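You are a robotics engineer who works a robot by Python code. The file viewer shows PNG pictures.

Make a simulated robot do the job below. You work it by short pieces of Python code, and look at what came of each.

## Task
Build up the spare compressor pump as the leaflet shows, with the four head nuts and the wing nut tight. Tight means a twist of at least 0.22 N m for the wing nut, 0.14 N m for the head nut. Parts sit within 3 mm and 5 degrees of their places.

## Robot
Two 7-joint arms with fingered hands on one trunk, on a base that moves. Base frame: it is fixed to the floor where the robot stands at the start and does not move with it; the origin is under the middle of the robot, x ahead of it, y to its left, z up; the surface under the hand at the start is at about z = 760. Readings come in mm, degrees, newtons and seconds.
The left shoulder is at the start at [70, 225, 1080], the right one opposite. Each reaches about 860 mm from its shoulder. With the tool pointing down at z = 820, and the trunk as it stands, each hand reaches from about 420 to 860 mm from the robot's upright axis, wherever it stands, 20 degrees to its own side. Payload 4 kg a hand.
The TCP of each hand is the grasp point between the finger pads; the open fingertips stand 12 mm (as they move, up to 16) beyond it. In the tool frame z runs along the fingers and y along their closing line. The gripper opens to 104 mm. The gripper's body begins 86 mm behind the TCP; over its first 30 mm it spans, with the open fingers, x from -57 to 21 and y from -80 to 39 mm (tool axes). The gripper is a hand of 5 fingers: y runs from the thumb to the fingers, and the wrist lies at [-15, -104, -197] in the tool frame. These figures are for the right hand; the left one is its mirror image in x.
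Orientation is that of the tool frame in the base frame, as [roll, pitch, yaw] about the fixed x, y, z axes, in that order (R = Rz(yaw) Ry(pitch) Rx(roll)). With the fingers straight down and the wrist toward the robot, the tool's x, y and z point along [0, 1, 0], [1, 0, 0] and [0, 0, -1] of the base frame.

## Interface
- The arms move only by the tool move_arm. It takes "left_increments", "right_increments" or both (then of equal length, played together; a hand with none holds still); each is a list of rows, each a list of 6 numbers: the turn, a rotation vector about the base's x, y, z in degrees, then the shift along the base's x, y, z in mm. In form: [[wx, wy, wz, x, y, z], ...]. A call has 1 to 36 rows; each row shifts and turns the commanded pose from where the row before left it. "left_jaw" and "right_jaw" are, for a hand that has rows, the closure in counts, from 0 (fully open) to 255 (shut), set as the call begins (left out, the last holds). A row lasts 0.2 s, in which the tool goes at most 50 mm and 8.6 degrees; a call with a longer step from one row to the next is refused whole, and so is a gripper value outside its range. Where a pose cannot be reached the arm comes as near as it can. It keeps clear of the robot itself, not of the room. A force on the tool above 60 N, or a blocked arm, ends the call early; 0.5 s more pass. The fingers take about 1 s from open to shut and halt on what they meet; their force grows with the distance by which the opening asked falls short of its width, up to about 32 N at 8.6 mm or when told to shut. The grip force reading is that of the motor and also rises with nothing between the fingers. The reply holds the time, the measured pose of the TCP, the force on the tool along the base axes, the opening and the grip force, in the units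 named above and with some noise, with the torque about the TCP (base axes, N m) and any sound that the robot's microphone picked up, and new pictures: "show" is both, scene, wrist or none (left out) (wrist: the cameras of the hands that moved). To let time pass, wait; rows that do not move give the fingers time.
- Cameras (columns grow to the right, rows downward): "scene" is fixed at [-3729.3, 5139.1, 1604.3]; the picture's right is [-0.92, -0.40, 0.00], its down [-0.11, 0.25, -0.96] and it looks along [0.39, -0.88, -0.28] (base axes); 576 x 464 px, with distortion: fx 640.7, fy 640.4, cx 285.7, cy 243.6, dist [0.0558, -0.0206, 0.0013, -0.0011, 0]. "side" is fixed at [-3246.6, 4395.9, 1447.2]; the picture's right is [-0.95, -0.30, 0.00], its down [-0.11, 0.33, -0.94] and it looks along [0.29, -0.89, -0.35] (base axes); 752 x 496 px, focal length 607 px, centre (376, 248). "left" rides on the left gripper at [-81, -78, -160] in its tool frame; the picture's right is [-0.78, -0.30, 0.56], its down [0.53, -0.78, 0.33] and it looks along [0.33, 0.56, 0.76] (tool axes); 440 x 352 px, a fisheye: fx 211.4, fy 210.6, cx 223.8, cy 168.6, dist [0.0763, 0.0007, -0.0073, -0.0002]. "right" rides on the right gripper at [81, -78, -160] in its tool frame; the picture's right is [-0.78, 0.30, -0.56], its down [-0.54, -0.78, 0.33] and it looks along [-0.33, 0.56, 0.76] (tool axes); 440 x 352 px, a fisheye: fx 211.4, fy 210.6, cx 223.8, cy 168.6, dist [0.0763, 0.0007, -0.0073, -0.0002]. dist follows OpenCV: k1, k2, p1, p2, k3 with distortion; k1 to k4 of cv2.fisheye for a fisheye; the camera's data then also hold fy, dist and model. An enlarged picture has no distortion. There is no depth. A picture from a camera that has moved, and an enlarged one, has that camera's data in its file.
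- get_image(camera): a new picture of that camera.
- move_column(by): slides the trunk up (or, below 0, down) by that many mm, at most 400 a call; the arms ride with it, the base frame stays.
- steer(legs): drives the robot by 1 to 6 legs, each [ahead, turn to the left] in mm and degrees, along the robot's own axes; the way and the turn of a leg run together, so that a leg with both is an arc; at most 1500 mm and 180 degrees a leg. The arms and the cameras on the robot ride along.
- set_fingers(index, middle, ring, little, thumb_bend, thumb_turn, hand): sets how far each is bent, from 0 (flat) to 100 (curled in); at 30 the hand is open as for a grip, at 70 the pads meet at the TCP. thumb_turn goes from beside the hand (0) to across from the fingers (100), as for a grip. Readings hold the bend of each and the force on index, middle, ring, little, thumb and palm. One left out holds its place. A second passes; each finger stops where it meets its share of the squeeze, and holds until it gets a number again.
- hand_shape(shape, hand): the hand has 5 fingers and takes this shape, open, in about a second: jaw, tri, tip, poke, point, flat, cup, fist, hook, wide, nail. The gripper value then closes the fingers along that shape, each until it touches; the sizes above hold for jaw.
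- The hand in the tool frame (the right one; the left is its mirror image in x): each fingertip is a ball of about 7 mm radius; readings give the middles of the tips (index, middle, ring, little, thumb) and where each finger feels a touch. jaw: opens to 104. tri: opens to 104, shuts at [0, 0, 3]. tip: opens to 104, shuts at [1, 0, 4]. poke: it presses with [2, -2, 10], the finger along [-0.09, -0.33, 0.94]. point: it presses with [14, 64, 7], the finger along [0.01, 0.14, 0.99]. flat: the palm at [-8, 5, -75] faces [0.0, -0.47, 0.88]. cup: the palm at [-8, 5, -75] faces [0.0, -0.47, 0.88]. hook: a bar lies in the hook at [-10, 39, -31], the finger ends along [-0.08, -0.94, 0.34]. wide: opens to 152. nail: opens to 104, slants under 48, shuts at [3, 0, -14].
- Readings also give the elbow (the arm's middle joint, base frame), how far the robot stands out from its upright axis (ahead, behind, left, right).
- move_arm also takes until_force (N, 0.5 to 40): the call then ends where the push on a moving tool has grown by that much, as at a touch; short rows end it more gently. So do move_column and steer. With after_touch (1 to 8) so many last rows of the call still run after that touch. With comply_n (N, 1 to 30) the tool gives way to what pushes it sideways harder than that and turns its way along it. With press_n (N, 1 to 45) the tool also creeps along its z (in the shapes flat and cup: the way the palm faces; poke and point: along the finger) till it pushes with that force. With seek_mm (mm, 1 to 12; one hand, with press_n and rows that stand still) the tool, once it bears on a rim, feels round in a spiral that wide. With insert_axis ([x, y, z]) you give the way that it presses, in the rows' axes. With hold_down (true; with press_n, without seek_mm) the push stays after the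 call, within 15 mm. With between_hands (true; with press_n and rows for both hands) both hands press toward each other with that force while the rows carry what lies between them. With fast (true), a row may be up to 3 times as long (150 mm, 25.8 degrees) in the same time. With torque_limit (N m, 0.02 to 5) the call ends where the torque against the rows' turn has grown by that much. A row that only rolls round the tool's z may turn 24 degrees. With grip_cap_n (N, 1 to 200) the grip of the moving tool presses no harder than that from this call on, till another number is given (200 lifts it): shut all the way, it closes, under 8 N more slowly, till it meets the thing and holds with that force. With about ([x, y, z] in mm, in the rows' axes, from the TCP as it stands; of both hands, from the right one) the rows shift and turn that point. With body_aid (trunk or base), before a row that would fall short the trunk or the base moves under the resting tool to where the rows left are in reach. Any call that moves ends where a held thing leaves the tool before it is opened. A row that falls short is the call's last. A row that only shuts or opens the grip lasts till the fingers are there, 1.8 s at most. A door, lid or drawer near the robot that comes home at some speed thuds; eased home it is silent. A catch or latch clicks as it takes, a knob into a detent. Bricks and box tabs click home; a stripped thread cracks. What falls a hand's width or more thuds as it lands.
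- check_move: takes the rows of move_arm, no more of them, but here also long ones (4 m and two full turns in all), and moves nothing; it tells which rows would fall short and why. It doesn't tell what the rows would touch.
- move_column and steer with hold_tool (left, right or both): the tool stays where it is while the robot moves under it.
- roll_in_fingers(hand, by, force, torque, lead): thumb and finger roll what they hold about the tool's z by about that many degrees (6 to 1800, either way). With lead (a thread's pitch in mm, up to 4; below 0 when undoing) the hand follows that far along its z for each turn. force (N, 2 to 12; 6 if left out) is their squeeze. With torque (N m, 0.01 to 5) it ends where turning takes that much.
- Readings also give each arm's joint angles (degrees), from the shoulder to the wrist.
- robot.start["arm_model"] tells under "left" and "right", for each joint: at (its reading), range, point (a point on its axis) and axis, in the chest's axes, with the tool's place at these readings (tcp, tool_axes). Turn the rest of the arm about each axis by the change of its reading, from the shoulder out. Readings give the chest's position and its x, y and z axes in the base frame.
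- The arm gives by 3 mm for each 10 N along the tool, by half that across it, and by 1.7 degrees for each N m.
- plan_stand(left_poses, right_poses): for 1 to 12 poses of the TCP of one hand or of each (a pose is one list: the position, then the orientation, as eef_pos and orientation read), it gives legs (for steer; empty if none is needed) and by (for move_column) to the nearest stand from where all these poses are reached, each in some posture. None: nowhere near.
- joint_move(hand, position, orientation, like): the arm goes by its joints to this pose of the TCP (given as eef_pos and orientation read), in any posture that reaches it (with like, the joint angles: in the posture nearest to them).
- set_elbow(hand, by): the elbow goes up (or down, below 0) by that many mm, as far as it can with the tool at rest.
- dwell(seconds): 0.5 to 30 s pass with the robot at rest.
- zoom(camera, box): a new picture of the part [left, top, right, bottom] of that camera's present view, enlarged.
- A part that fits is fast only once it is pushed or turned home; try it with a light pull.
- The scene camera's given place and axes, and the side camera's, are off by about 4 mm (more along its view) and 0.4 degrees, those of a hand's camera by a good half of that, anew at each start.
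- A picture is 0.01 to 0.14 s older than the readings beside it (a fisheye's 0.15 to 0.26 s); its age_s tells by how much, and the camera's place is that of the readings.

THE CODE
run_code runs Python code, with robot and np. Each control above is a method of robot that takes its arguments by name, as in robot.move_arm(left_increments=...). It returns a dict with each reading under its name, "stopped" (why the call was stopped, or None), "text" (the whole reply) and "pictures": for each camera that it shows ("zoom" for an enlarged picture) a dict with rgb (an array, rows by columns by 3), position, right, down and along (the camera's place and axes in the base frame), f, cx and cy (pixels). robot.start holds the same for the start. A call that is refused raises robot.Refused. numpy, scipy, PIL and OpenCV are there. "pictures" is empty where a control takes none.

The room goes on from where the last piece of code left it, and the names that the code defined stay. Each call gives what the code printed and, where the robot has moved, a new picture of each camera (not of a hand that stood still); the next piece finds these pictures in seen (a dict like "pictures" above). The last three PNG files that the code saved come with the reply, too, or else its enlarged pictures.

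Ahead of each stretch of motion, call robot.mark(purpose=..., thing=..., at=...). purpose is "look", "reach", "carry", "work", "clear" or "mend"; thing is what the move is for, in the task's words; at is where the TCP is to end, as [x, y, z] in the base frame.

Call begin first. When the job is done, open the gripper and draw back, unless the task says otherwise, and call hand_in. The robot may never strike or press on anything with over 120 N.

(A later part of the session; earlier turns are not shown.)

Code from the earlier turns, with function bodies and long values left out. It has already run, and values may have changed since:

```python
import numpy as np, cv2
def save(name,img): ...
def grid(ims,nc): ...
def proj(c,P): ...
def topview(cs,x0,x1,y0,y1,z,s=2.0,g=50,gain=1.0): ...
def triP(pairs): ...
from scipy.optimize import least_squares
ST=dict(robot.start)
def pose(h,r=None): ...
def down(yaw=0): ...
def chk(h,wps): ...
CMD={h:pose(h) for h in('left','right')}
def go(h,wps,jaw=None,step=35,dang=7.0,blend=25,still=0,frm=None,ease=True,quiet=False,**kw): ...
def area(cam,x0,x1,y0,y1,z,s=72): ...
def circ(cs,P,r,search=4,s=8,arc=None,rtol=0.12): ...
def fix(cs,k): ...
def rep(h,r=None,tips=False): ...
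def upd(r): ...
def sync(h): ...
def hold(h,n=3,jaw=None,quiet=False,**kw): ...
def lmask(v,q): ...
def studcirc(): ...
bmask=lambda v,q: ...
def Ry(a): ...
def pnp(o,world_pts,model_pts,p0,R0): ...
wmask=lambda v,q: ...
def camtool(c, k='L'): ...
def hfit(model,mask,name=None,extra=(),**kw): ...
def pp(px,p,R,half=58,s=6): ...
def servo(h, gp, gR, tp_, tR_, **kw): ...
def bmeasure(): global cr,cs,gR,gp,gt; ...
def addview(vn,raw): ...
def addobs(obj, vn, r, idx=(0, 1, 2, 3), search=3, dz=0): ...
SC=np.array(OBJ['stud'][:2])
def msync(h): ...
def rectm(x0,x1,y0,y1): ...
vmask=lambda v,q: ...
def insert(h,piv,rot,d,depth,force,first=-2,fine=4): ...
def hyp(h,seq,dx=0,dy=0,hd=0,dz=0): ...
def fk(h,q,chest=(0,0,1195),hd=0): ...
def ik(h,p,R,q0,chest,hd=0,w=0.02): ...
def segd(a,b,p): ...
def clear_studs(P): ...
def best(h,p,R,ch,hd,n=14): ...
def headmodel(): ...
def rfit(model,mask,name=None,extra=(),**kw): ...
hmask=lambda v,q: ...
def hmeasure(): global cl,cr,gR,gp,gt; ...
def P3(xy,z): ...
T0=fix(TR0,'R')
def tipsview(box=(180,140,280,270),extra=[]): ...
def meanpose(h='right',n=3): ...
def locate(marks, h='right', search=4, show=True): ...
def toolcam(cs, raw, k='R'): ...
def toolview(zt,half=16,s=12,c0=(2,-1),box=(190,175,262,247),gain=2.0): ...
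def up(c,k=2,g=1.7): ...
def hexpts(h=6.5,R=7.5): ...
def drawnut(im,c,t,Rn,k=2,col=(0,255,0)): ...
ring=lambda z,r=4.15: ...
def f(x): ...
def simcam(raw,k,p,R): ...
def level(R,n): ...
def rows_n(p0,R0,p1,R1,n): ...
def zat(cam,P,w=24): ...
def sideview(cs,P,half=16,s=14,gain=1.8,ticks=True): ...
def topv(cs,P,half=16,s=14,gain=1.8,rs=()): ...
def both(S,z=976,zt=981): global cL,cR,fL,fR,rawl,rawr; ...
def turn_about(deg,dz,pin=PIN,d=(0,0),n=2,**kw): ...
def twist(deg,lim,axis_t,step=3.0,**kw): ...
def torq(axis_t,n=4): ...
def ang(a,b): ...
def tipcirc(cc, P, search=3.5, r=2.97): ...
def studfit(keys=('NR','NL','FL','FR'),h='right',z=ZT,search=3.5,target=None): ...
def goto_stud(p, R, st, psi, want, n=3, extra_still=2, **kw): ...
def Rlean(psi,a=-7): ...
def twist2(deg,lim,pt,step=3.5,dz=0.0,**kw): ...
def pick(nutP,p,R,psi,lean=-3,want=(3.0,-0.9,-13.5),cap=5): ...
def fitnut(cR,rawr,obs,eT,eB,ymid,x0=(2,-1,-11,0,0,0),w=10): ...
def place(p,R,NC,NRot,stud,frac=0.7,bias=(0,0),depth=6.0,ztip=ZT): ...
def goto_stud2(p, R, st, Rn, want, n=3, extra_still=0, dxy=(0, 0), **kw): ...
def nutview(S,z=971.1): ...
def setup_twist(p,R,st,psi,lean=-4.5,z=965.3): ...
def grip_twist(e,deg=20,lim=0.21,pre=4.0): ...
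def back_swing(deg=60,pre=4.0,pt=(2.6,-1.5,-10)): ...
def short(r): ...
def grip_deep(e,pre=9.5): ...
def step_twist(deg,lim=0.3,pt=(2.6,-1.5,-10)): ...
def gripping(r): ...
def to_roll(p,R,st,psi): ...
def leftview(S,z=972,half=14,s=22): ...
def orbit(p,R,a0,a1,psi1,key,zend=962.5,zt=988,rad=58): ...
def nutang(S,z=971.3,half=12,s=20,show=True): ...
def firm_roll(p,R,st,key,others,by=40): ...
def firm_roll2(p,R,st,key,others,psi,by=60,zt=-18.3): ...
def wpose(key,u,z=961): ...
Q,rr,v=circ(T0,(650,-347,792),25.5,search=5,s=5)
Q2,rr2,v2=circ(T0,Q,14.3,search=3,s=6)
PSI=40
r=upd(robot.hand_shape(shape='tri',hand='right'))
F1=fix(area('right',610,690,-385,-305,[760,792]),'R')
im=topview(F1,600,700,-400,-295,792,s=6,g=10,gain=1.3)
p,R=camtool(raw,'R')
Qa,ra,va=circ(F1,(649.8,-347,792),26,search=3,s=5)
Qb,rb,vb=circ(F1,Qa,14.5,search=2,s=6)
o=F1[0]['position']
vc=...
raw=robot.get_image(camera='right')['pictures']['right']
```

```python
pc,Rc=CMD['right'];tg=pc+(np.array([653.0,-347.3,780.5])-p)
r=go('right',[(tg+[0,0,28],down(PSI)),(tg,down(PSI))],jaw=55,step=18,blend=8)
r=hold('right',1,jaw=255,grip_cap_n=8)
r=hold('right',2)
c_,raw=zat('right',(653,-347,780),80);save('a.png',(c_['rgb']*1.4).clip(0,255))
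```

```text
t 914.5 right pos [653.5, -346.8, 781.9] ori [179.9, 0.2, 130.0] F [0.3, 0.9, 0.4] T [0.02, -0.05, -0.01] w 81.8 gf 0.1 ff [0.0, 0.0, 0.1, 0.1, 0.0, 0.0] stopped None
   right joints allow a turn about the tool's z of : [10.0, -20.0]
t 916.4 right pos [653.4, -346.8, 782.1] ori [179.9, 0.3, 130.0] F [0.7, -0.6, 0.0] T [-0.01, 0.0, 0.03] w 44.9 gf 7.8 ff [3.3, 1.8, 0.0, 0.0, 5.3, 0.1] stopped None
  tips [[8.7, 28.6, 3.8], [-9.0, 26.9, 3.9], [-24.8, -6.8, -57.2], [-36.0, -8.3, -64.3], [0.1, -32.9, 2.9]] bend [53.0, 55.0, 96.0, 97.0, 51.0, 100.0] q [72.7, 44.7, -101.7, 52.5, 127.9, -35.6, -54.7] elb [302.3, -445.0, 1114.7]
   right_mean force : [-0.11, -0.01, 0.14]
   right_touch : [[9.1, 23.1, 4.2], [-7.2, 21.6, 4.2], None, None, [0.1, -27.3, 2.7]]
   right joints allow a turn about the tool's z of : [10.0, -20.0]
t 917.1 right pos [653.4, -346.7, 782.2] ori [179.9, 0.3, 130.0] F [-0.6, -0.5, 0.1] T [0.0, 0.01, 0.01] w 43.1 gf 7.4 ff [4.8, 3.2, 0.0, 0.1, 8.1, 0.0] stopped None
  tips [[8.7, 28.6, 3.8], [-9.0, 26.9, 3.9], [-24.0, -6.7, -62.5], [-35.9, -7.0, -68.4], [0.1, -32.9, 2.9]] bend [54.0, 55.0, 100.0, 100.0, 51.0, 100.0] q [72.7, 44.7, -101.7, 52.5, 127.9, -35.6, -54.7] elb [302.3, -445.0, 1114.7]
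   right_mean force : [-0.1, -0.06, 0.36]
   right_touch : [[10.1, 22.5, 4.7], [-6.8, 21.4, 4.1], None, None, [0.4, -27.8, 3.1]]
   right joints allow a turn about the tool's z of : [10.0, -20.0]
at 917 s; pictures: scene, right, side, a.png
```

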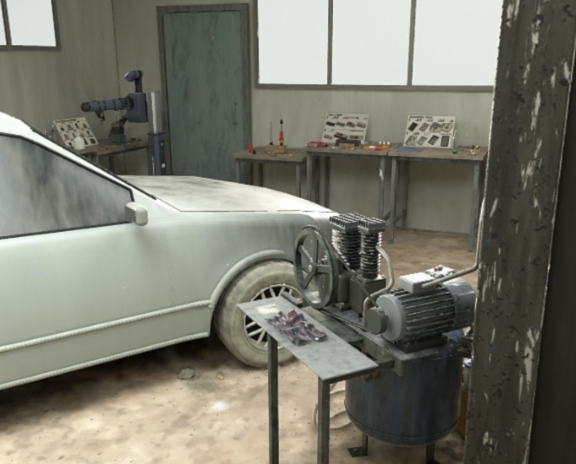

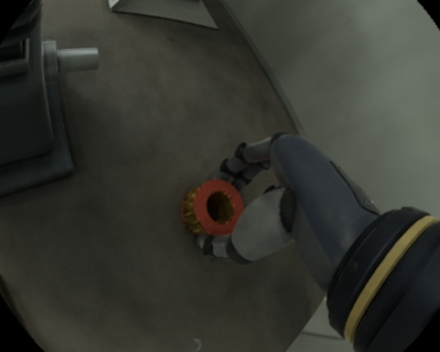

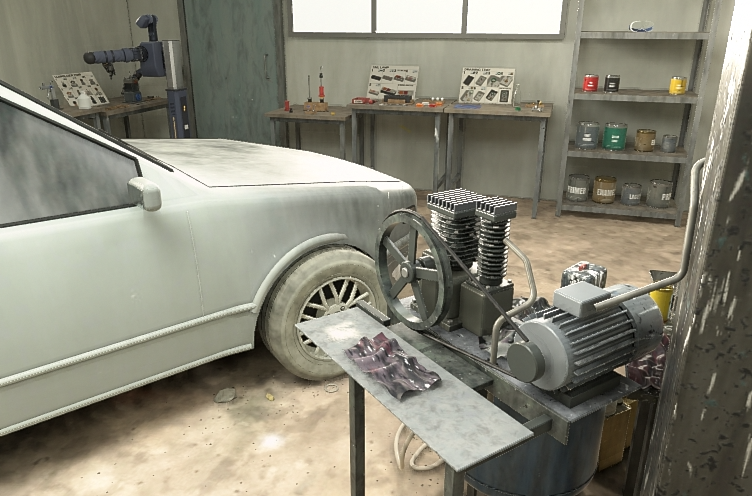

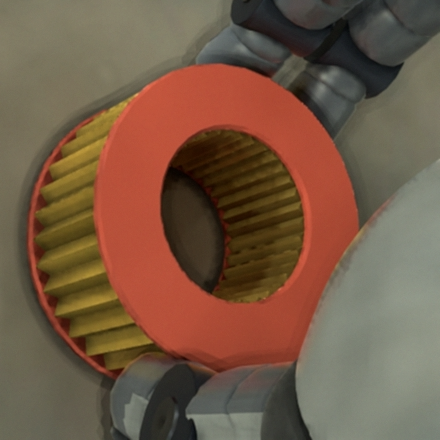

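```python
p,R=camtool(raw,'R');F2=fix([c_],'R');o2=F2[0]['position'];print(p,o2)
Qa2,ra2,va=circ(F2,(653,-347.5,785.5),14.8,search=4,s=7);print(Qa2,ra2)
Qb2,rb2,vb=circ(F2,Qa2,26.8,search=2,s=5,arc=(60,330));print(Qb2,rb2)
# radius agreement between the views gives the height
for z in (783,785.5,788,790):
    k1=(o[2]-z)/(o[2]-792);k2=(o2[2]-z)/(o2[2]-785.5)
    print(z,(o+(Qb-o)*k1).round(2),round(rb*k1,2),round(ra*k1,2),'|',(o2+(Qa2-o2)*k2).round(2),round(ra2*k2,2),round(rb2*k2,2))
print('in tool',R.inv().apply(Qa2-p))
save('a.png',grid([va,vb],2))
```

```text
[ 653.11523178 -347.97052453  781.72148618] [ 541.37484628 -335.32032119  942.92976118]
[ 652.41306191 -347.45012866  785.5       ] 14.784203185261605
[ 652.61252634 -347.7535268   785.5       ] 27.198891226849614
783 [ 654.65 -347.73  783.  ] 14.98 27.16 | [ 654.18 -347.64  783.  ] 15.02 27.63
785.5 [ 653.29 -347.54  785.5 ] 14.81 26.85 | [ 652.41 -347.45  785.5 ] 14.78 27.2
788 [ 651.93 -347.35  788.  ] 14.64 26.55 | [ 650.65 -347.26  788.  ] 14.55 26.77
790 [ 650.83 -347.19  790.  ] 14.51 26.31 | [ 649.24 -347.1   790.  ] 14.36 26.42
in tool [ 0.83522323 -0.2037473  -3.78178665]
at 917 s; pictures: a.png
```

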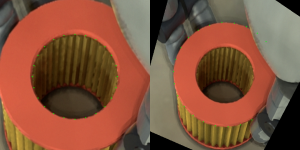

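```python
FT=R.inv().apply(Qa2-p)
pc,Rc=CMD['right'];Rh=down(PSI)
hov=P3(SC,1021.5)-Rh.apply(FT)
robot.mark(purpose='carry',thing='filter',at=[float(hov[0]),float(hov[1]),1007.])
r=go('right',[(pc+[0,0,60],Rh),((632,-330,960),Rh),((575,-280,1075),Rh),((hov[0],hov[1],1078),Rh),((hov[0],hov[1],1050),Rh)],step=36,blend=18)
r=go('right',[(hov,Rh)],step=9,still=2)
rep('right',r,tips=True)
p,R,st=studfit(keys=('NR','NL','FL'))
c_,raw=zat('right',P3(SC,1005),110);cl_,rawl=zat('left',P3(SC,1005),56)
save('a.png',grid([(c_['rgb']*1.4).clip(0,255),(cl_['rgb']*1.5).clip(0,255)],2))
```

```text
t 920.6 right pos [486.2, -198.5, 1050.3] ori [179.9, 0.3, 130.0] F [-0.1, 0.3, -0.3] T [-0.02, 0.03, -0.03] w 42.6 gf 8.1 ff [4.6, 3.1, 0.1, 0.1, 7.8, 0.1] stopped None
   right_touch : [[9.3, 23.5, 3.8], [-7.4, 22.4, 3.9], None, None, [0.0, -28.8, 3.1]]
   right joints allow a turn about the tool's z of : [170.0, -180.0]
t 922.3 right pos [486.4, -199.8, 1018.0] ori [179.9, 0.2, 130.0] F [0.0, 0.4, 0.5] T [-0.01, 0.0, 0.02] w 42.6 gf 7.9 ff [4.6, 3.2, 0.0, 0.1, 7.8, 0.0] stopped None
   right_mean force : [0.07, -0.02, -0.53]
   right_touch : [[8.5, 22.1, 3.7], [-7.1, 22.0, 4.8], None, None, [-0.2, -27.7, 2.9]]
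   right joints allow a turn about the tool's z of : [150.0, -190.0]
t 922.3 right pos [486.4, -199.8, 1018.0] ori [179.9, 0.2, 130.0] F [0.0, 0.4, 0.5] T [-0.01, 0.0, 0.02] w 42.6 gf 7.9 ff [4.6, 3.2, 0.0, 0.1, 7.8, 0.0] stopped None
  tips [[8.7, 28.6, 3.8], [-8.9, 25.9, 4.1], [-25.3, -4.2, -66.5], [-37.3, -4.9, -71.0], [0.1, -32.9, 2.9]] bend [54.0, 55.0, 100.0, 100.0, 51.0, 100.0] q [117.8, 63.6, -118.5, 120.8, 87.1, -45.5, 18.9] elb [213.8, -513.4, 1257.7]
   right_mean force : [0.07, -0.02, -0.53]
   right_touch : [[8.5, 22.1, 3.7], [-7.1, 22.0, 4.8], None, None, [-0.2, -27.7, 2.9]]
   right joints allow a turn about the tool's z of : [150.0, -190.0]
studfit rec [ 486.  -201.3 1016.9] corr [-1.09  0.75 -0.8   0.13] res 0.18 [[1.3, -1.0], [1.5, -0.8], [1.6, -0.4]]
at 922 s; pictures: scene, right, side, loc.png, a.png
```

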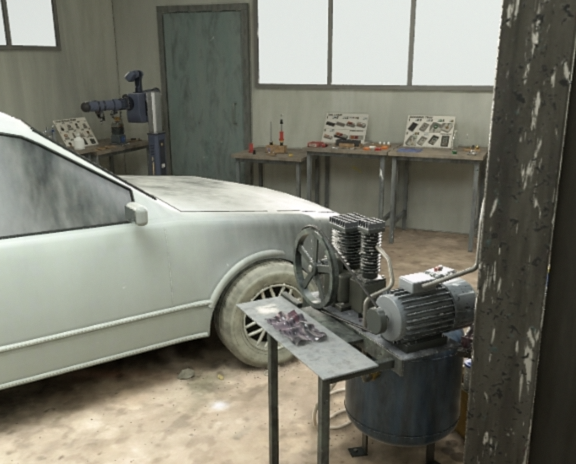

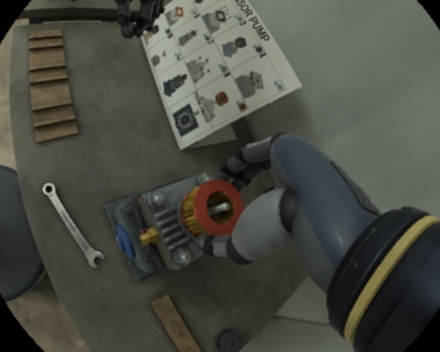

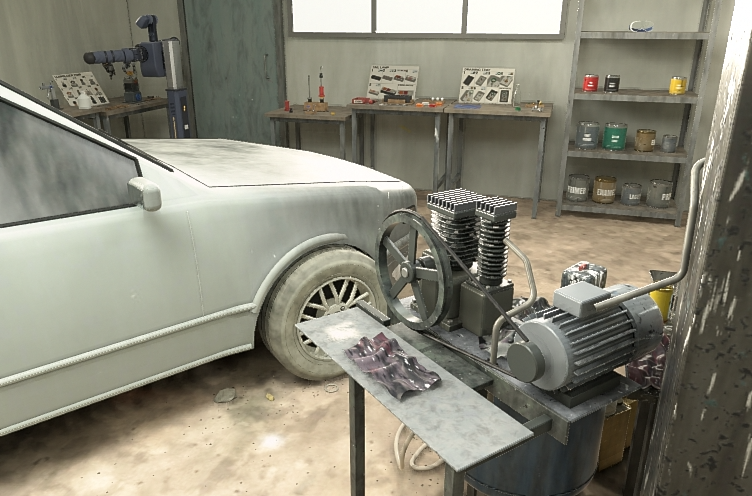

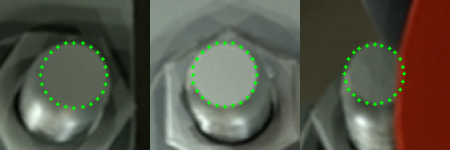

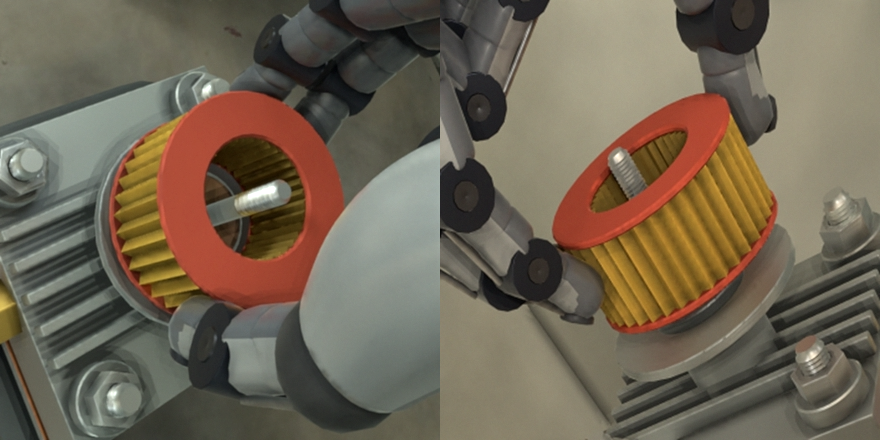

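```python
pr,Rr=camtool(raw,'R');F3=fix([c_],'R');g_=pr+Rr.apply(FT)
Qa3,ra3,va=circ(F3,g_,14.8,search=2,s=7);Qb3,rb3,vb=circ(F3,Qa3,27,search=2,s=5,arc=(60,330))
print(Rr.inv().apply(Qa3-pr),ra3,Rr.inv().apply(Qb3-pr),rb3)
ftrue=p+R.apply(Rr.inv().apply(Qa3-pr));print('filter top true',ftrue,'off',ftrue[:2]-SC)
im,ex=sideview(fix([cl_],'L'),P3(SC,1005),half=36,s=12,gain=1.5);print(ex)
save('a.png',im);save('b.png',grid([va,vb],2))
```

```text
[ 0.84405834 -0.06657105 -3.78176303] 14.887297983360822 [ 0.59430531 -0.11595791 -3.78138579] 27.11718100223826
filter top true [ 484.30855075 -199.93409335 1019.93159116] off [-1.32480487  1.01663052]
[-0.90335008 -0.42890398  0.        ]
at 922 s; pictures: a.png, b.png
```

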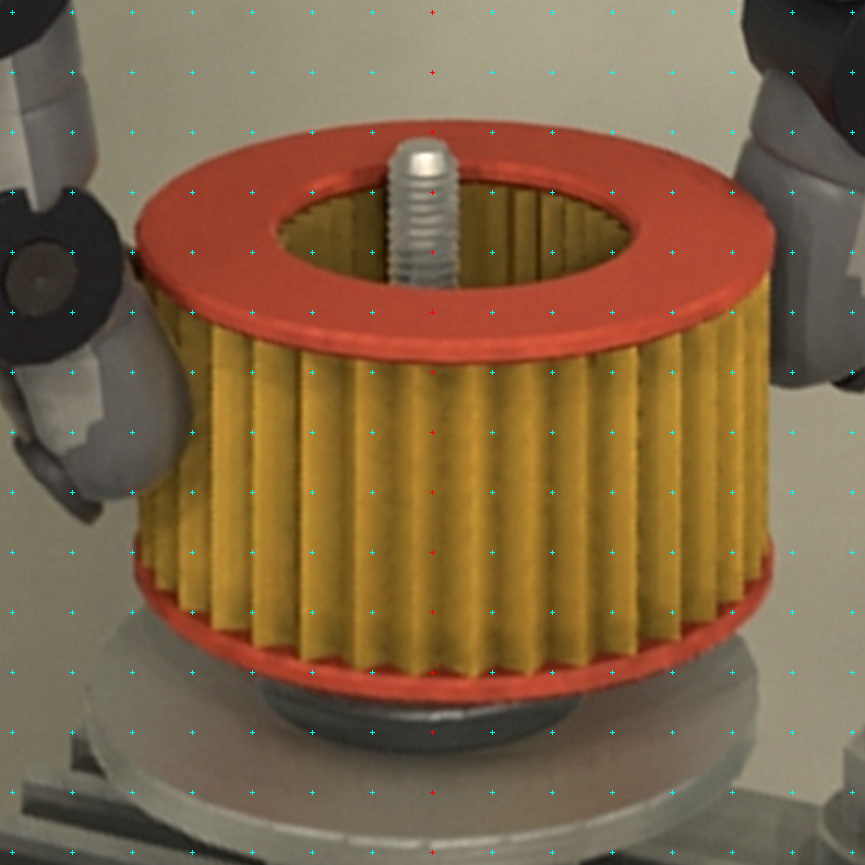

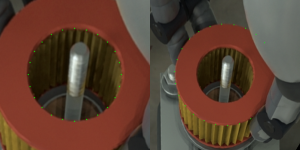

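```python
rows=[[0,0,0,1.7,-0.6,-0.7],[0,0,0,1.7,-0.6,-1.0]]+[[0,0,0,0,0,-1.6]]*6
r=upd(robot.move_arm(right_increments=rows,until_force=2.5));rep('right',r,tips=True)
sync('right')
c_,raw=zat('right',P3(SC,1000),110);cl_,rawl=zat('left',P3(SC,1000),56)
im,ex=sideview(fix([cl_],'L'),P3(SC,1005),half=36,s=10,gain=1.5)
save('a.png',grid([(c_['rgb']*1.4).clip(0,255),im],2))
```

```text
t 924.2 right pos [488.8, -200.3, 1007.3] ori [179.9, 0.2, 130.0] F [0.4, -0.1, 0.7] T [-0.02, -0.04, -0.01] w 43.6 gf 7.7 ff [4.5, 4.3, 0.0, 0.0, 8.4, 0.0] stopped None
  tips [[8.7, 28.6, 3.8], [-8.9, 25.9, 4.1], [-25.3, -4.2, -66.5], [-37.3, -4.9, -71.0], [0.8, -33.0, 3.1]] bend [54.0, 56.0, 100.0, 100.0, 53.0, 100.0] q [116.3, 63.4, -118.8, 120.5, 85.6, -44.3, 19.2] elb [217.1, -510.5, 1255.5]
   right_touch : [[8.0, 23.5, 4.4], [-7.5, 22.3, 3.8], None, None, [0.5, -28.4, 3.4]]
   right joints allow a turn about the tool's z of : [150.0, -190.0]
at 924 s; pictures: scene, right, side, a.png
```

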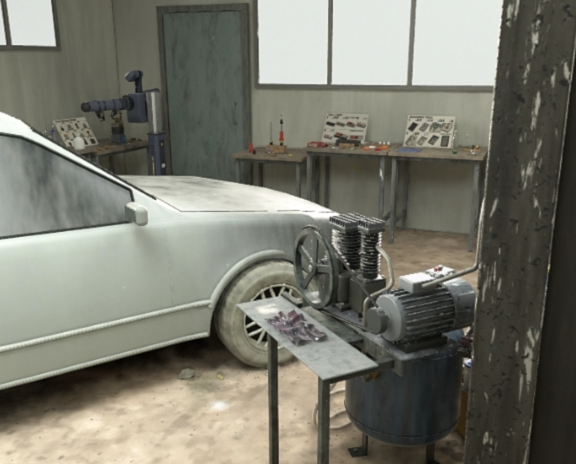

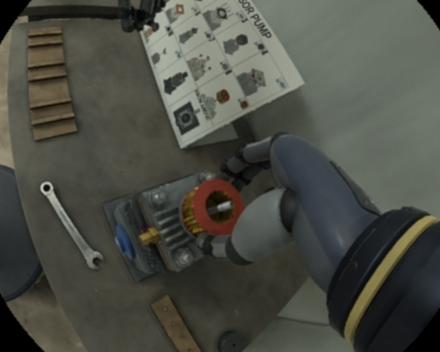

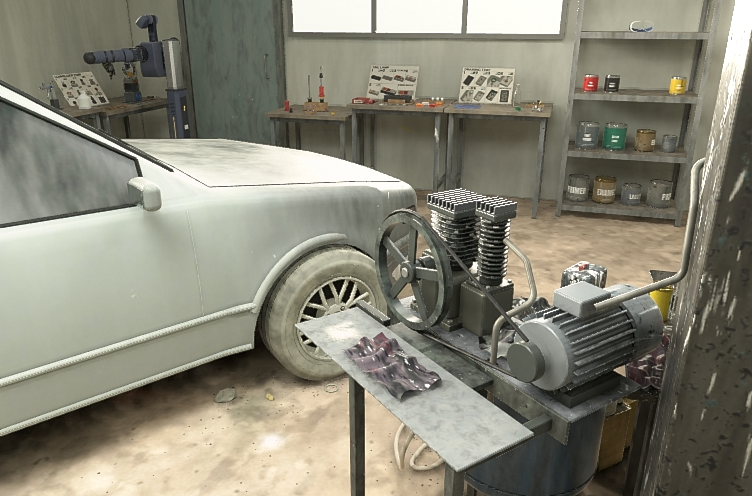

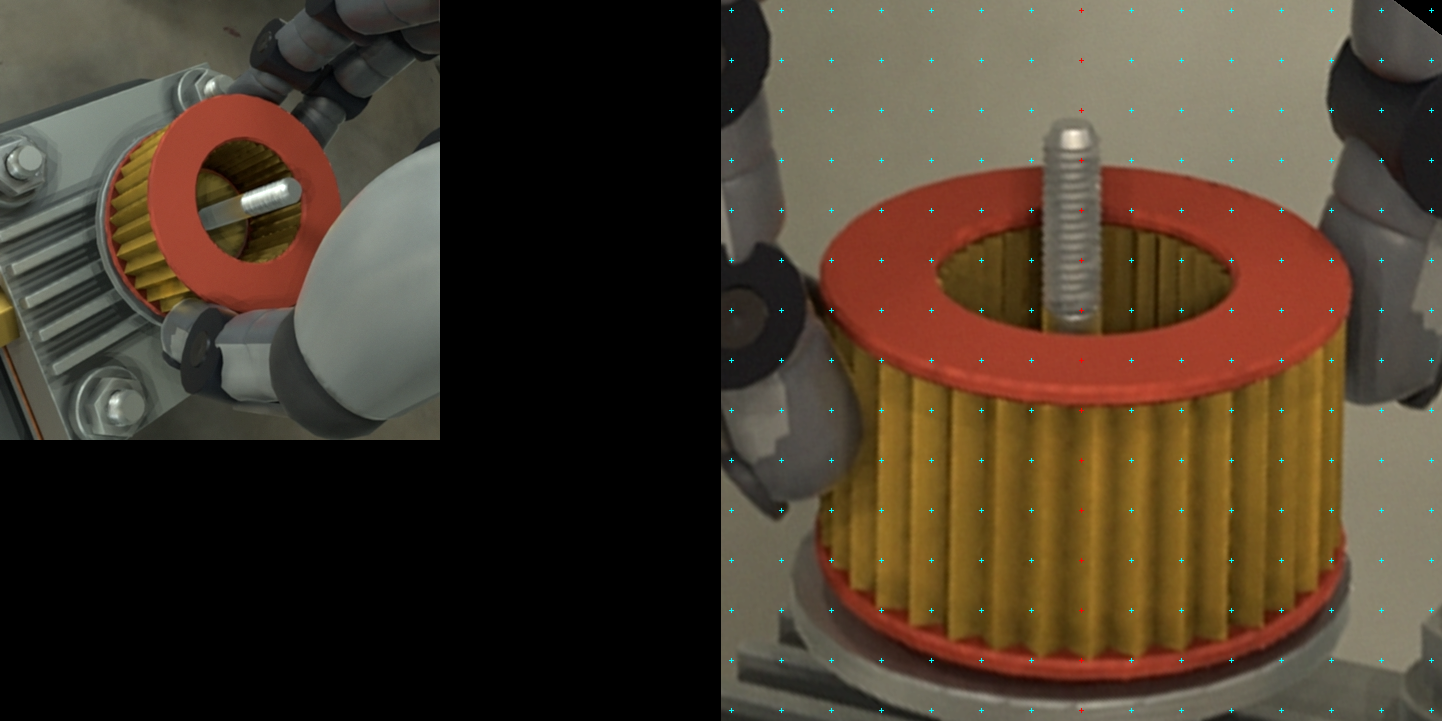

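```python
rows=[[0,0,0,1.3,0.3,-0.8]]+[[0,0,0,0,0,-0.8]]*3+[[0,0,0,0,0,0]]*2
r=upd(robot.move_arm(right_increments=rows,until_force=2.0));rep('right',r,tips=True)
sync('right')
cl_,rawl=zat('left',P3(SC,1000),56)
im,ex=sideview(fix([cl_],'L'),P3(SC,1005),half=36,s=10,gain=1.5)
save('a.png',im)
```

```text
t 925.4 right pos [490.4, -200.1, 1006.3] ori [179.9, 0.2, 130.0] F [-0.3, 0.1, 1.4] T [0.03, -0.01, 0.03] w 43.8 gf 7.3 ff [4.5, 3.7, 0.1, 0.1, 8.3, 0.0] stopped stopped in row 3 (right hand): the force on the tool changed by as much as was asked; the commanded pose now lies on the row's line, as far along as the tool got
  tips [[8.7, 28.6, 3.8], [-8.9, 25.9, 4.1], [-25.3, -4.2, -66.5], [-37.3, -4.9, -71.0], [-0.3, -32.7, 3.1]] bend [54.0, 55.0, 100.0, 100.0, 54.0, 100.0] q [116.0, 63.2, -118.7, 120.1, 85.7, -44.2, 19.0] elb [220.7, -513.1, 1255.1]
   right_touch : [[8.5, 22.9, 4.6], [-7.3, 21.7, 3.5], None, None, [1.1, -27.8, 3.1]]
   right joints allow a turn about the tool's z of : [150.0, -190.0]
   stopped in row 3 (right hand) : the force on the tool changed by as much as was asked; the commanded pose now lies on the row's line, as far along as the tool got
at 925 s; pictures: scene, side, a.png
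```

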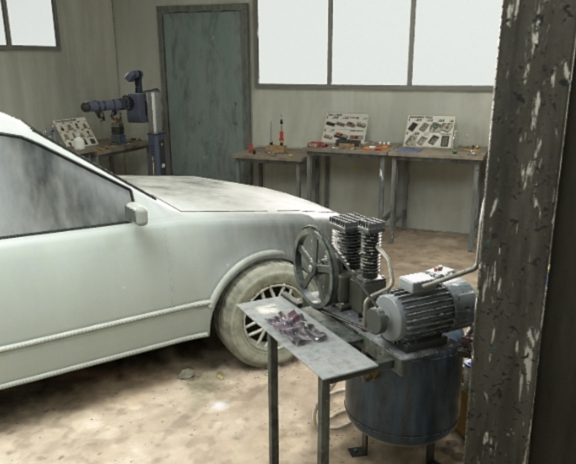

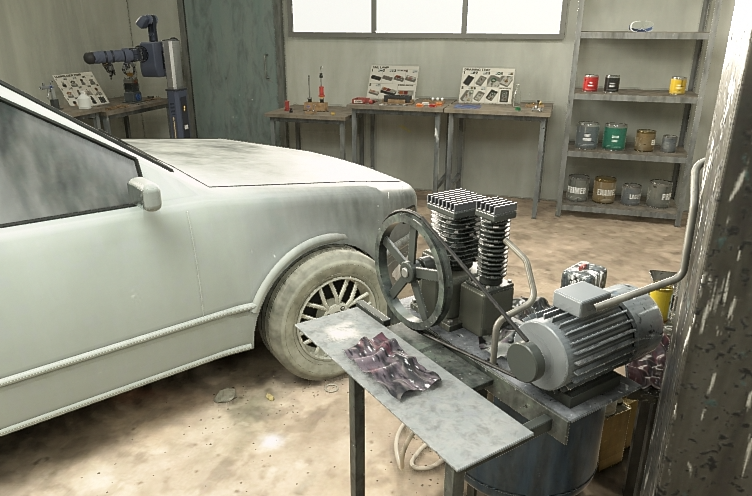

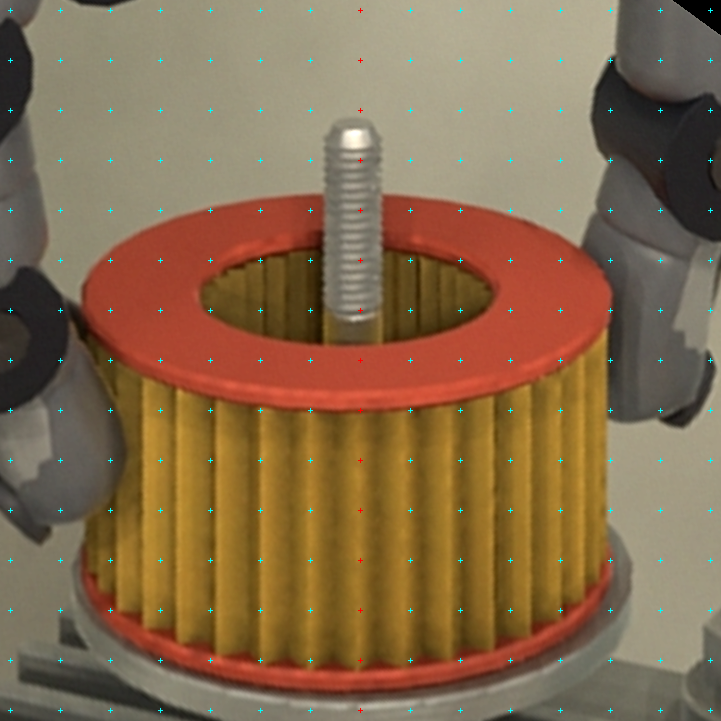

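```python
pc,Rc=CMD['right']
print(chk('right',[(pc+[0,0,55],Rc),((520,-420,1000),down(25)),((531,-502,835),down(25)),((531,-502,775),down(25))])['text'][:200])
robot.mark(purpose='clear',thing='filter',at=[float(pc[0]),float(pc[1]),1062.])
r=hold('right',2,jaw=45,quiet=True);rep('right',r)
robot.mark(purpose='reach',thing='cover',at=[531,-502,778])
PSI=25
r=go('right',[(pc+[0,0,62],Rc),((500,-300,1066),down(35)),((529,-490,930),down(PSI)),((530,-501,830),down(PSI))],step=38,blend=14,still=2)
rep('right',r,tips=True)
raw=robot.get_image(camera='right')['pictures']['right']
C1=fix(area('right',490,570,-540,-462,[760,782]),'R');p,R=camtool(raw,'R');o=C1[0]['position'];print(p,o)
im=topview(C1,420,580,-550,-450,778,s=6,g=10,gain=1.9);save('a.png',im)
cl_,rawl=zat('left',P3(SC,1000),56)
im,ex=sideview(fix([cl_],'L'),P3(SC,1005),half=36,s=8,gain=1.5);save('b.png',im)
```

```text
every row is in reach
right fingertips at the last pose, as now bent (base frame): [[552.0, -482.0, 771.0], [558.0, -499.0, 771.0], [538.0, -526.0, 841.0], [542.0, -538.0, 846.0], [501.0, -516.0, 772.
t 927.0 right pos [490.4, -200.1, 1006.0] ori [179.9, 0.2, 130.0] F [-0.8, 0.4, 0.8] T [-0.03, -0.03, 0.02] w 87.4 gf 0.1 ff [0.0, 0.1, 0.0, 0.1, 0.1, 0.0] stopped None
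   right_mean force : [0.0, 0.11, 0.29]
   right joints allow a turn about the tool's z of : [150.0, -190.0]
t 930.7 right pos [529.6, -498.6, 831.8] ori [-179.8, 0.0, 115.0] F [-0.6, 0.3, 0.3] T [-0.03, -0.01, -0.01] w 87.5 gf 0.0 ff [0.1, 0.0, 0.0, 0.1, 0.1, 0.0] stopped None
   right_mean force : [0.47, 0.13, -0.41]
   right joints allow a turn about the tool's z of : [0.0, -70.0]
t 930.7 right pos [529.6, -498.6, 831.8] ori [-179.8, 0.0, 115.0] F [-0.6, 0.3, 0.3] T [-0.03, -0.01, -0.01] w 87.5 gf 0.0 ff [0.1, 0.0, 0.0, 0.1, 0.1, 0.0] stopped None
  tips [[8.9, 49.1, 4.0], [-9.4, 49.7, 4.5], [-24.6, -6.2, -55.0], [-36.9, -7.5, -61.4], [-0.2, -51.4, 2.9]] bend [37.0, 37.0, 95.0, 96.0, 36.0, 98.0] q [89.9, 74.5, -120.9, 77.2, 128.0, -29.1, -47.1] elb [174.8, -536.9, 1180.3]
   right_mean force : [0.47, 0.13, -0.41]
   right joints allow a turn about the tool's z of : [0.0, -70.0]
[ 530.44703846 -498.38925016  830.27982841] [ 426.81491721 -457.55224388  992.22659034]
at 931 s; pictures: scene, right, side, a.png, b.png
```

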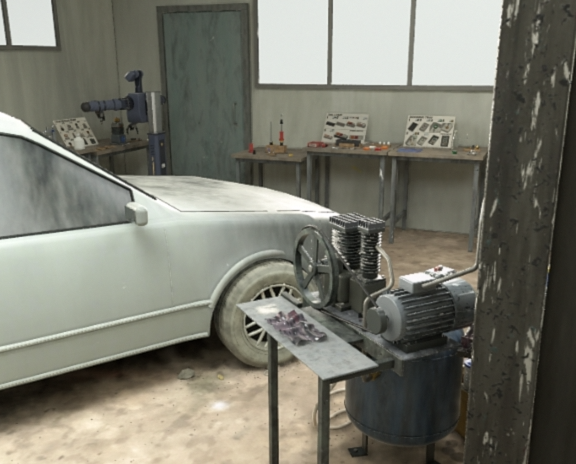

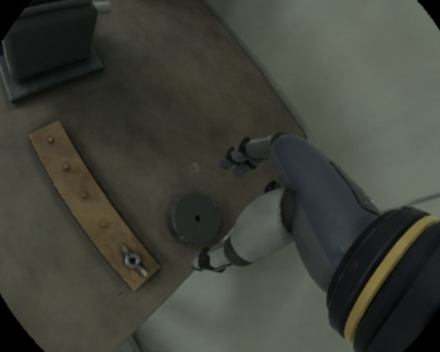

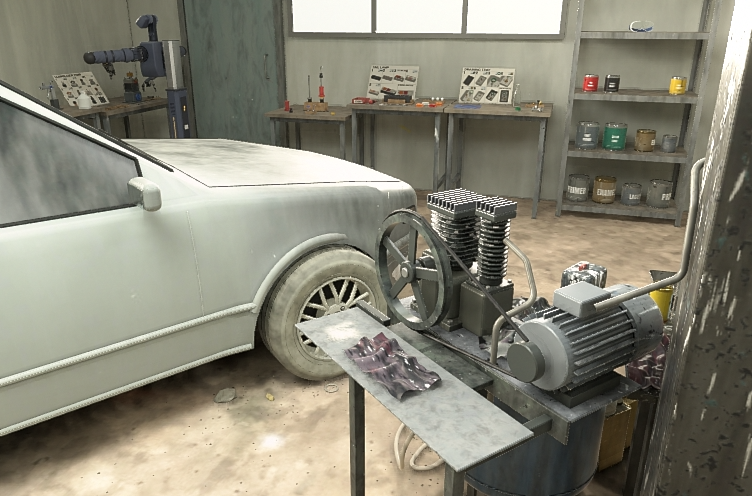

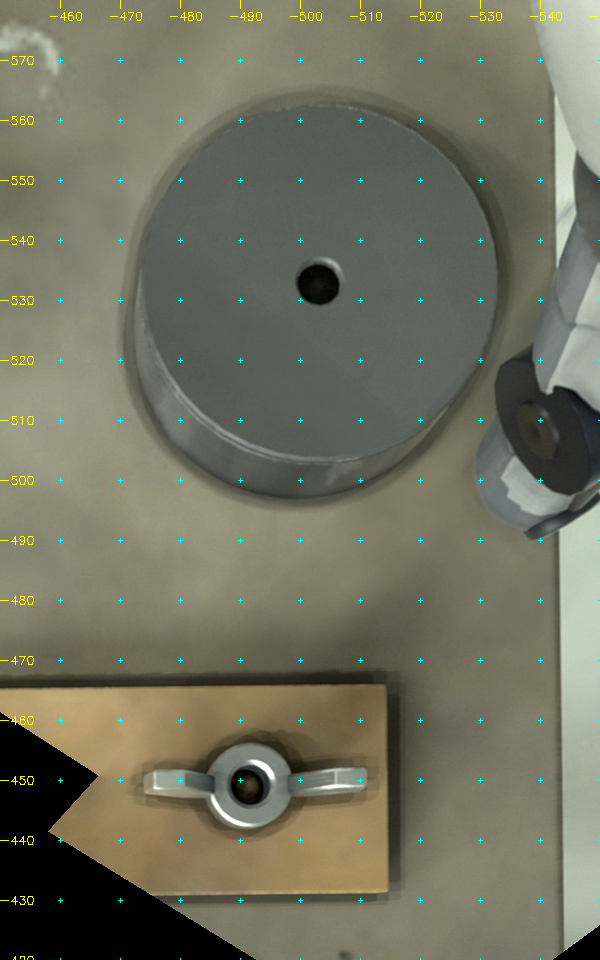

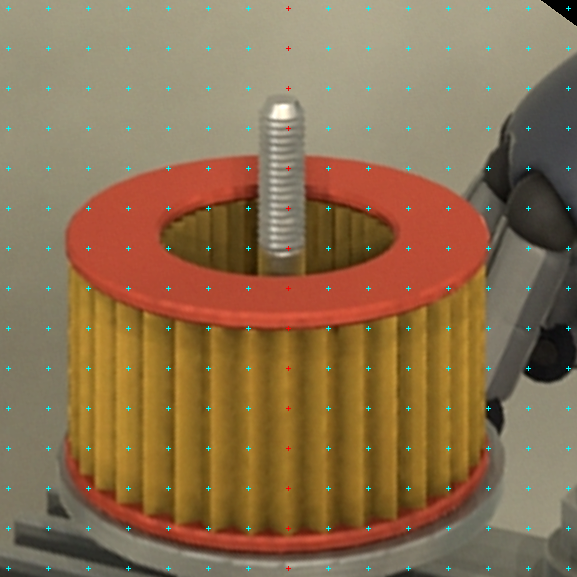

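```python
Qh,rh,v=circ(C1,(533.2,-503.1,778),3.9,search=1.5,s=12);Qo,ro,v2=circ(C1,(533.2,-503.1,778),29.6,search=1.5,s=4);print(Qh,rh,Qo,ro)
WN2=fix(area('right',430,470,-515,-468,[772,790]),'R')
pc,Rc=CMD['right'];tg=pc+(np.array([Qo[0],Qo[1],774.3])-p)
r=go('right',[(tg+[0,0,26],down(PSI)),(tg+[0,0,6],down(PSI))],jaw=62,step=18,blend=8,quiet=True)
r=go('right',[(tg,down(PSI))],step=3,until_force=3)
r=hold('right',1,jaw=255,grip_cap_n=9,quiet=True)
r=hold('right',2)
c_,raw=zat('right',(533,-503,775),90);save('a.png',(c_['rgb']*1.7).clip(0,255))
```

```text
[ 533.41740371 -503.22033268  778.        ] 3.948381290263691 [ 533.41539095 -503.2151165   778.        ] 29.477346435053846
t 933.0 right pos [533.5, -504.7, 773.0] ori [-179.8, 0.0, 114.9] F [0.3, 0.7, -1.0] T [0.01, 0.02, 0.0] w 82.5 gf 0.1 ff [0.1, 0.0, 0.1, 0.0, 0.0, 0.1] stopped None
   right joints allow a turn about the tool's z of : [10.0, -50.0]
t 935.7 right pos [533.6, -504.8, 772.9] ori [-179.8, 0.0, 114.9] F [-0.1, 0.2, 0.0] T [0.01, 0.0, 0.03] w 50.7 gf 8.5 ff [3.4, 4.3, 0.0, 0.0, 7.7, 0.0] stopped None
  tips [[8.3, 26.7, 3.6], [-9.0, 24.5, 3.9], [-24.2, -7.5, -63.2], [-36.1, -7.7, -69.3], [0.0, -42.1, 3.2]] bend [56.0, 57.0, 100.0, 100.0, 46.0, 99.0] q [75.2, 69.5, -113.1, 68.6, 139.8, -25.9, -60.2] elb [196.5, -527.6, 1150.4]
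   right_mean force : [0.09, -0.25, 0.0]
   right_touch : [[8.9, 21.0, 4.6], [-7.8, 19.0, 4.0], None, None, [1.8, -37.4, 3.8]]
   right joints allow a turn about the tool's z of : [10.0, -50.0]
at 936 s; pictures: scene, right, side, a.png
```

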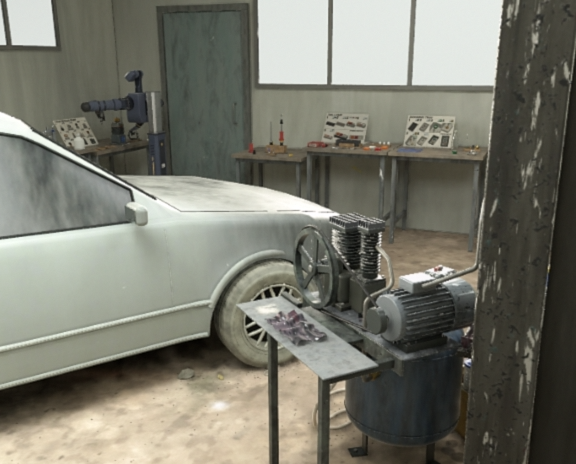

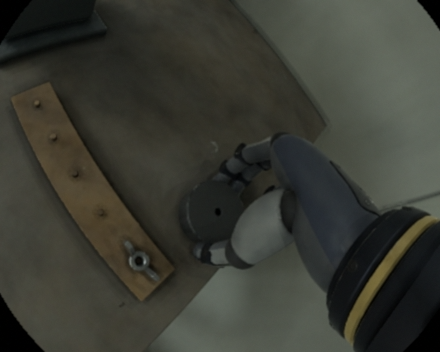

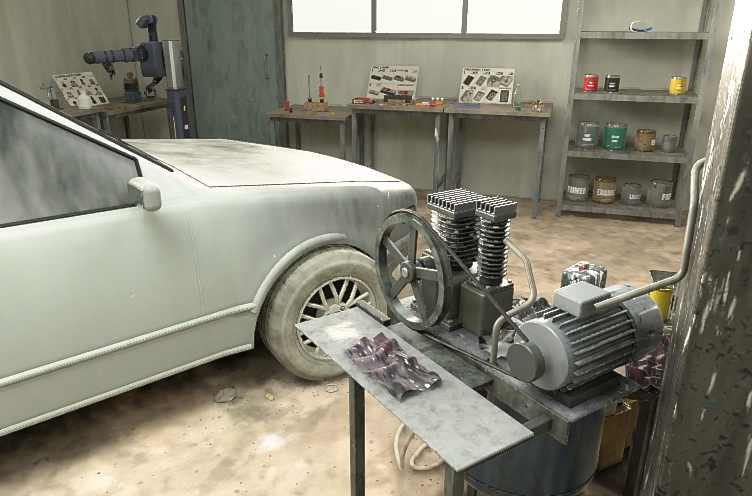

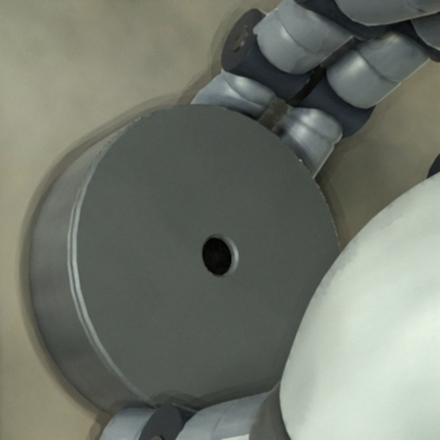

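```python
p,R=camtool(raw,'R');C2=fix([c_],'R');o2=C2[0]['position'];print(p,o2)
g_=p+R.apply([1,-8,0]);g_[2]=778
Qh2,rh2,va=circ(C2,g_,3.95,search=4,s=12);Qo2,ro2,vb=circ(C2,Qh2,29.5,search=1.5,s=4,arc=(60,300));print(Qh2,rh2,Qo2,ro2)
print('tool',R.inv().apply(Qh2-p),R.inv().apply(Qo2-p))
t=np.array(ST['right_fingertips'])[[0,1,4],:2]
s_=least_squares(lambda x:np.linalg.norm(t-x[:2],axis=1)-x[2],[0,-8,35]);print('tip circle',s_.x)
WN3=fix(area('right',430,470,-515,-468,[772,790]),'R')
save('a.png',grid([va,vb],2))
save('b.png',grid([topv(WN2,(449,-491,781),half=22,s=14,gain=1.5),topv(WN3,(449,-491,781),half=22,s=14,gain=1.5)],2))
```

```text
[ 532.13115339 -506.49589096  772.97687941] [ 428.81796644 -465.65219423  935.12552835]
[ 526.44022166 -507.48155296  778.        ] 4.029039492628859 [ 526.40407811 -507.33374679  778.        ] 29.49007306418386
tool [ 1.5135951  -5.60894721 -4.98384539] [ 1.66285333 -5.57936678 -4.98384582]
tip circle [ 3.8805483  -7.66749347 34.65048572]
at 936 s; pictures: a.png, b.png
```

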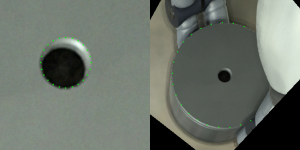

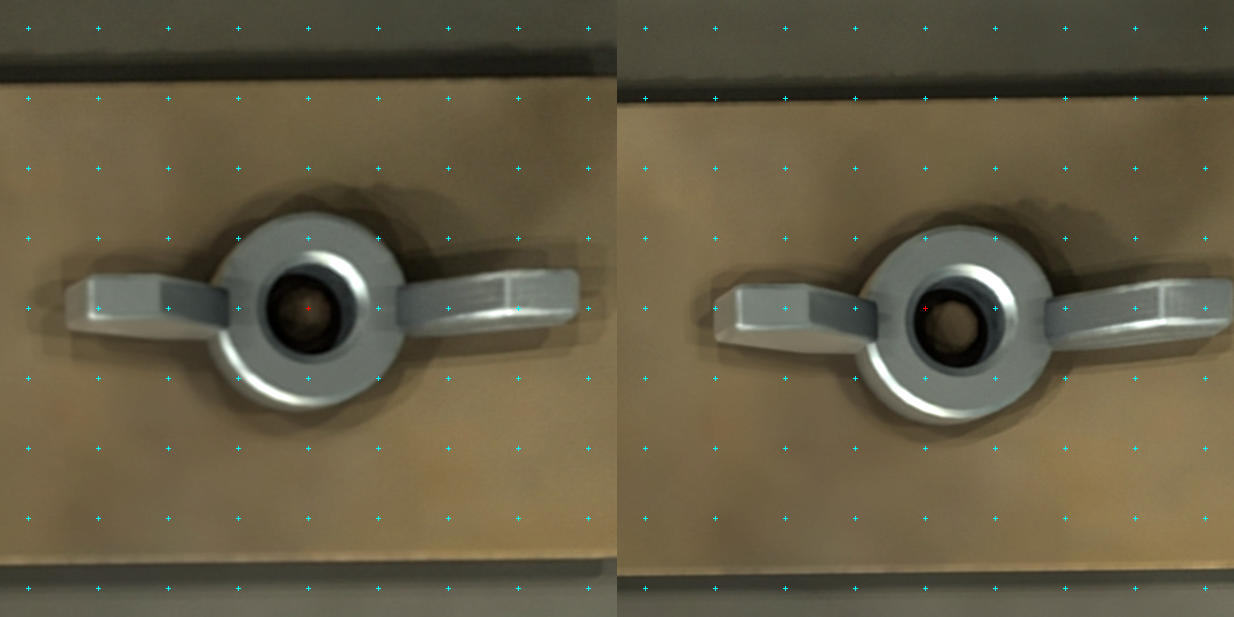

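```python
CT=np.array([2.2,-6.3,-6.3])
pc,Rc=CMD['right'];Rh=down(30)
hov=P3(SC,1037.5)-Rh.apply(CT)+np.array([1.5,-0.8,0])
robot.mark(purpose='carry',thing='cover',at=[float(hov[0]),float(hov[1]),1008.])
r=go('right',[(pc+[0,0,60],Rc),((525,-470,950),Rc),((502,-305,1068),Rh),((hov[0],hov[1],1070),Rh),((hov[0],hov[1],1050),Rh)],step=36,blend=16,quiet=True)
r=go('right',[(hov,Rh)],step=7,still=2)
rep('right',r,tips=True)
p,R,st=studfit(keys=('NR','NL','FL'))
c_,raw=zat('right',P3(SC,1022),110);cl_,rawl=zat('left',P3(SC,1020),56)
im,ex=sideview(fix([cl_],'L'),P3(SC,1020),half=36,s=12,gain=1.7)
save('a.png',(c_['rgb']*1.6).clip(0,255));save('b.png',im)
```

```text
t 941.0 right pos [492.5, -201.0, 1030.6] ori [-179.9, 0.1, 119.8] F [-0.1, -0.8, -0.9] T [0.0, -0.01, -0.02] w 50.7 gf 8.9 ff [3.5, 4.1, 0.1, 0.0, 7.4, 0.0] stopped None
   right_mean force : [-0.35, 0.3, -0.62]
   right_touch : [[7.6, 21.4, 3.4], [-8.2, 18.3, 3.4], None, None, [1.1, -36.8, 2.6]]
   right joints allow a turn about the tool's z of : [140.0, -190.0]
t 941.0 right pos [492.5, -201.0, 1030.6] ori [-179.9, 0.1, 119.8] F [-0.1, -0.8, -0.9] T [0.0, -0.01, -0.02] w 50.7 gf 8.9 ff [3.5, 4.1, 0.1, 0.0, 7.4, 0.0] stopped None
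  tips [[8.3, 26.7, 3.6], [-9.0, 24.5, 3.9], [-25.1, -3.9, -66.2], [-37.5, -5.8, -71.0], [0.0, -42.1, 3.2]] bend [56.0, 57.0, 100.0, 100.0, 46.0, 99.0] q [117.3, 62.7, -114.7, 122.0, 80.4, -51.2, 34.1] elb [221.2, -508.8, 1258.8]
   right_mean force : [-0.35, 0.3, -0.62]
   right_touch : [[7.6, 21.4, 3.4], [-8.2, 18.3, 3.4], None, None, [1.1, -36.8, 2.6]]
   right joints allow a turn about the tool's z of : [140.0, -190.0]
studfit rec [ 492.9 -202.2 1029.3] corr [-1.18  1.45  0.13 -0.02] res 0.03 [[1.1, -1.4], [1.2, -1.4], [1.1, -1.5]]
at 941 s; pictures: scene, right, side, loc.png, a.png, b.png
```

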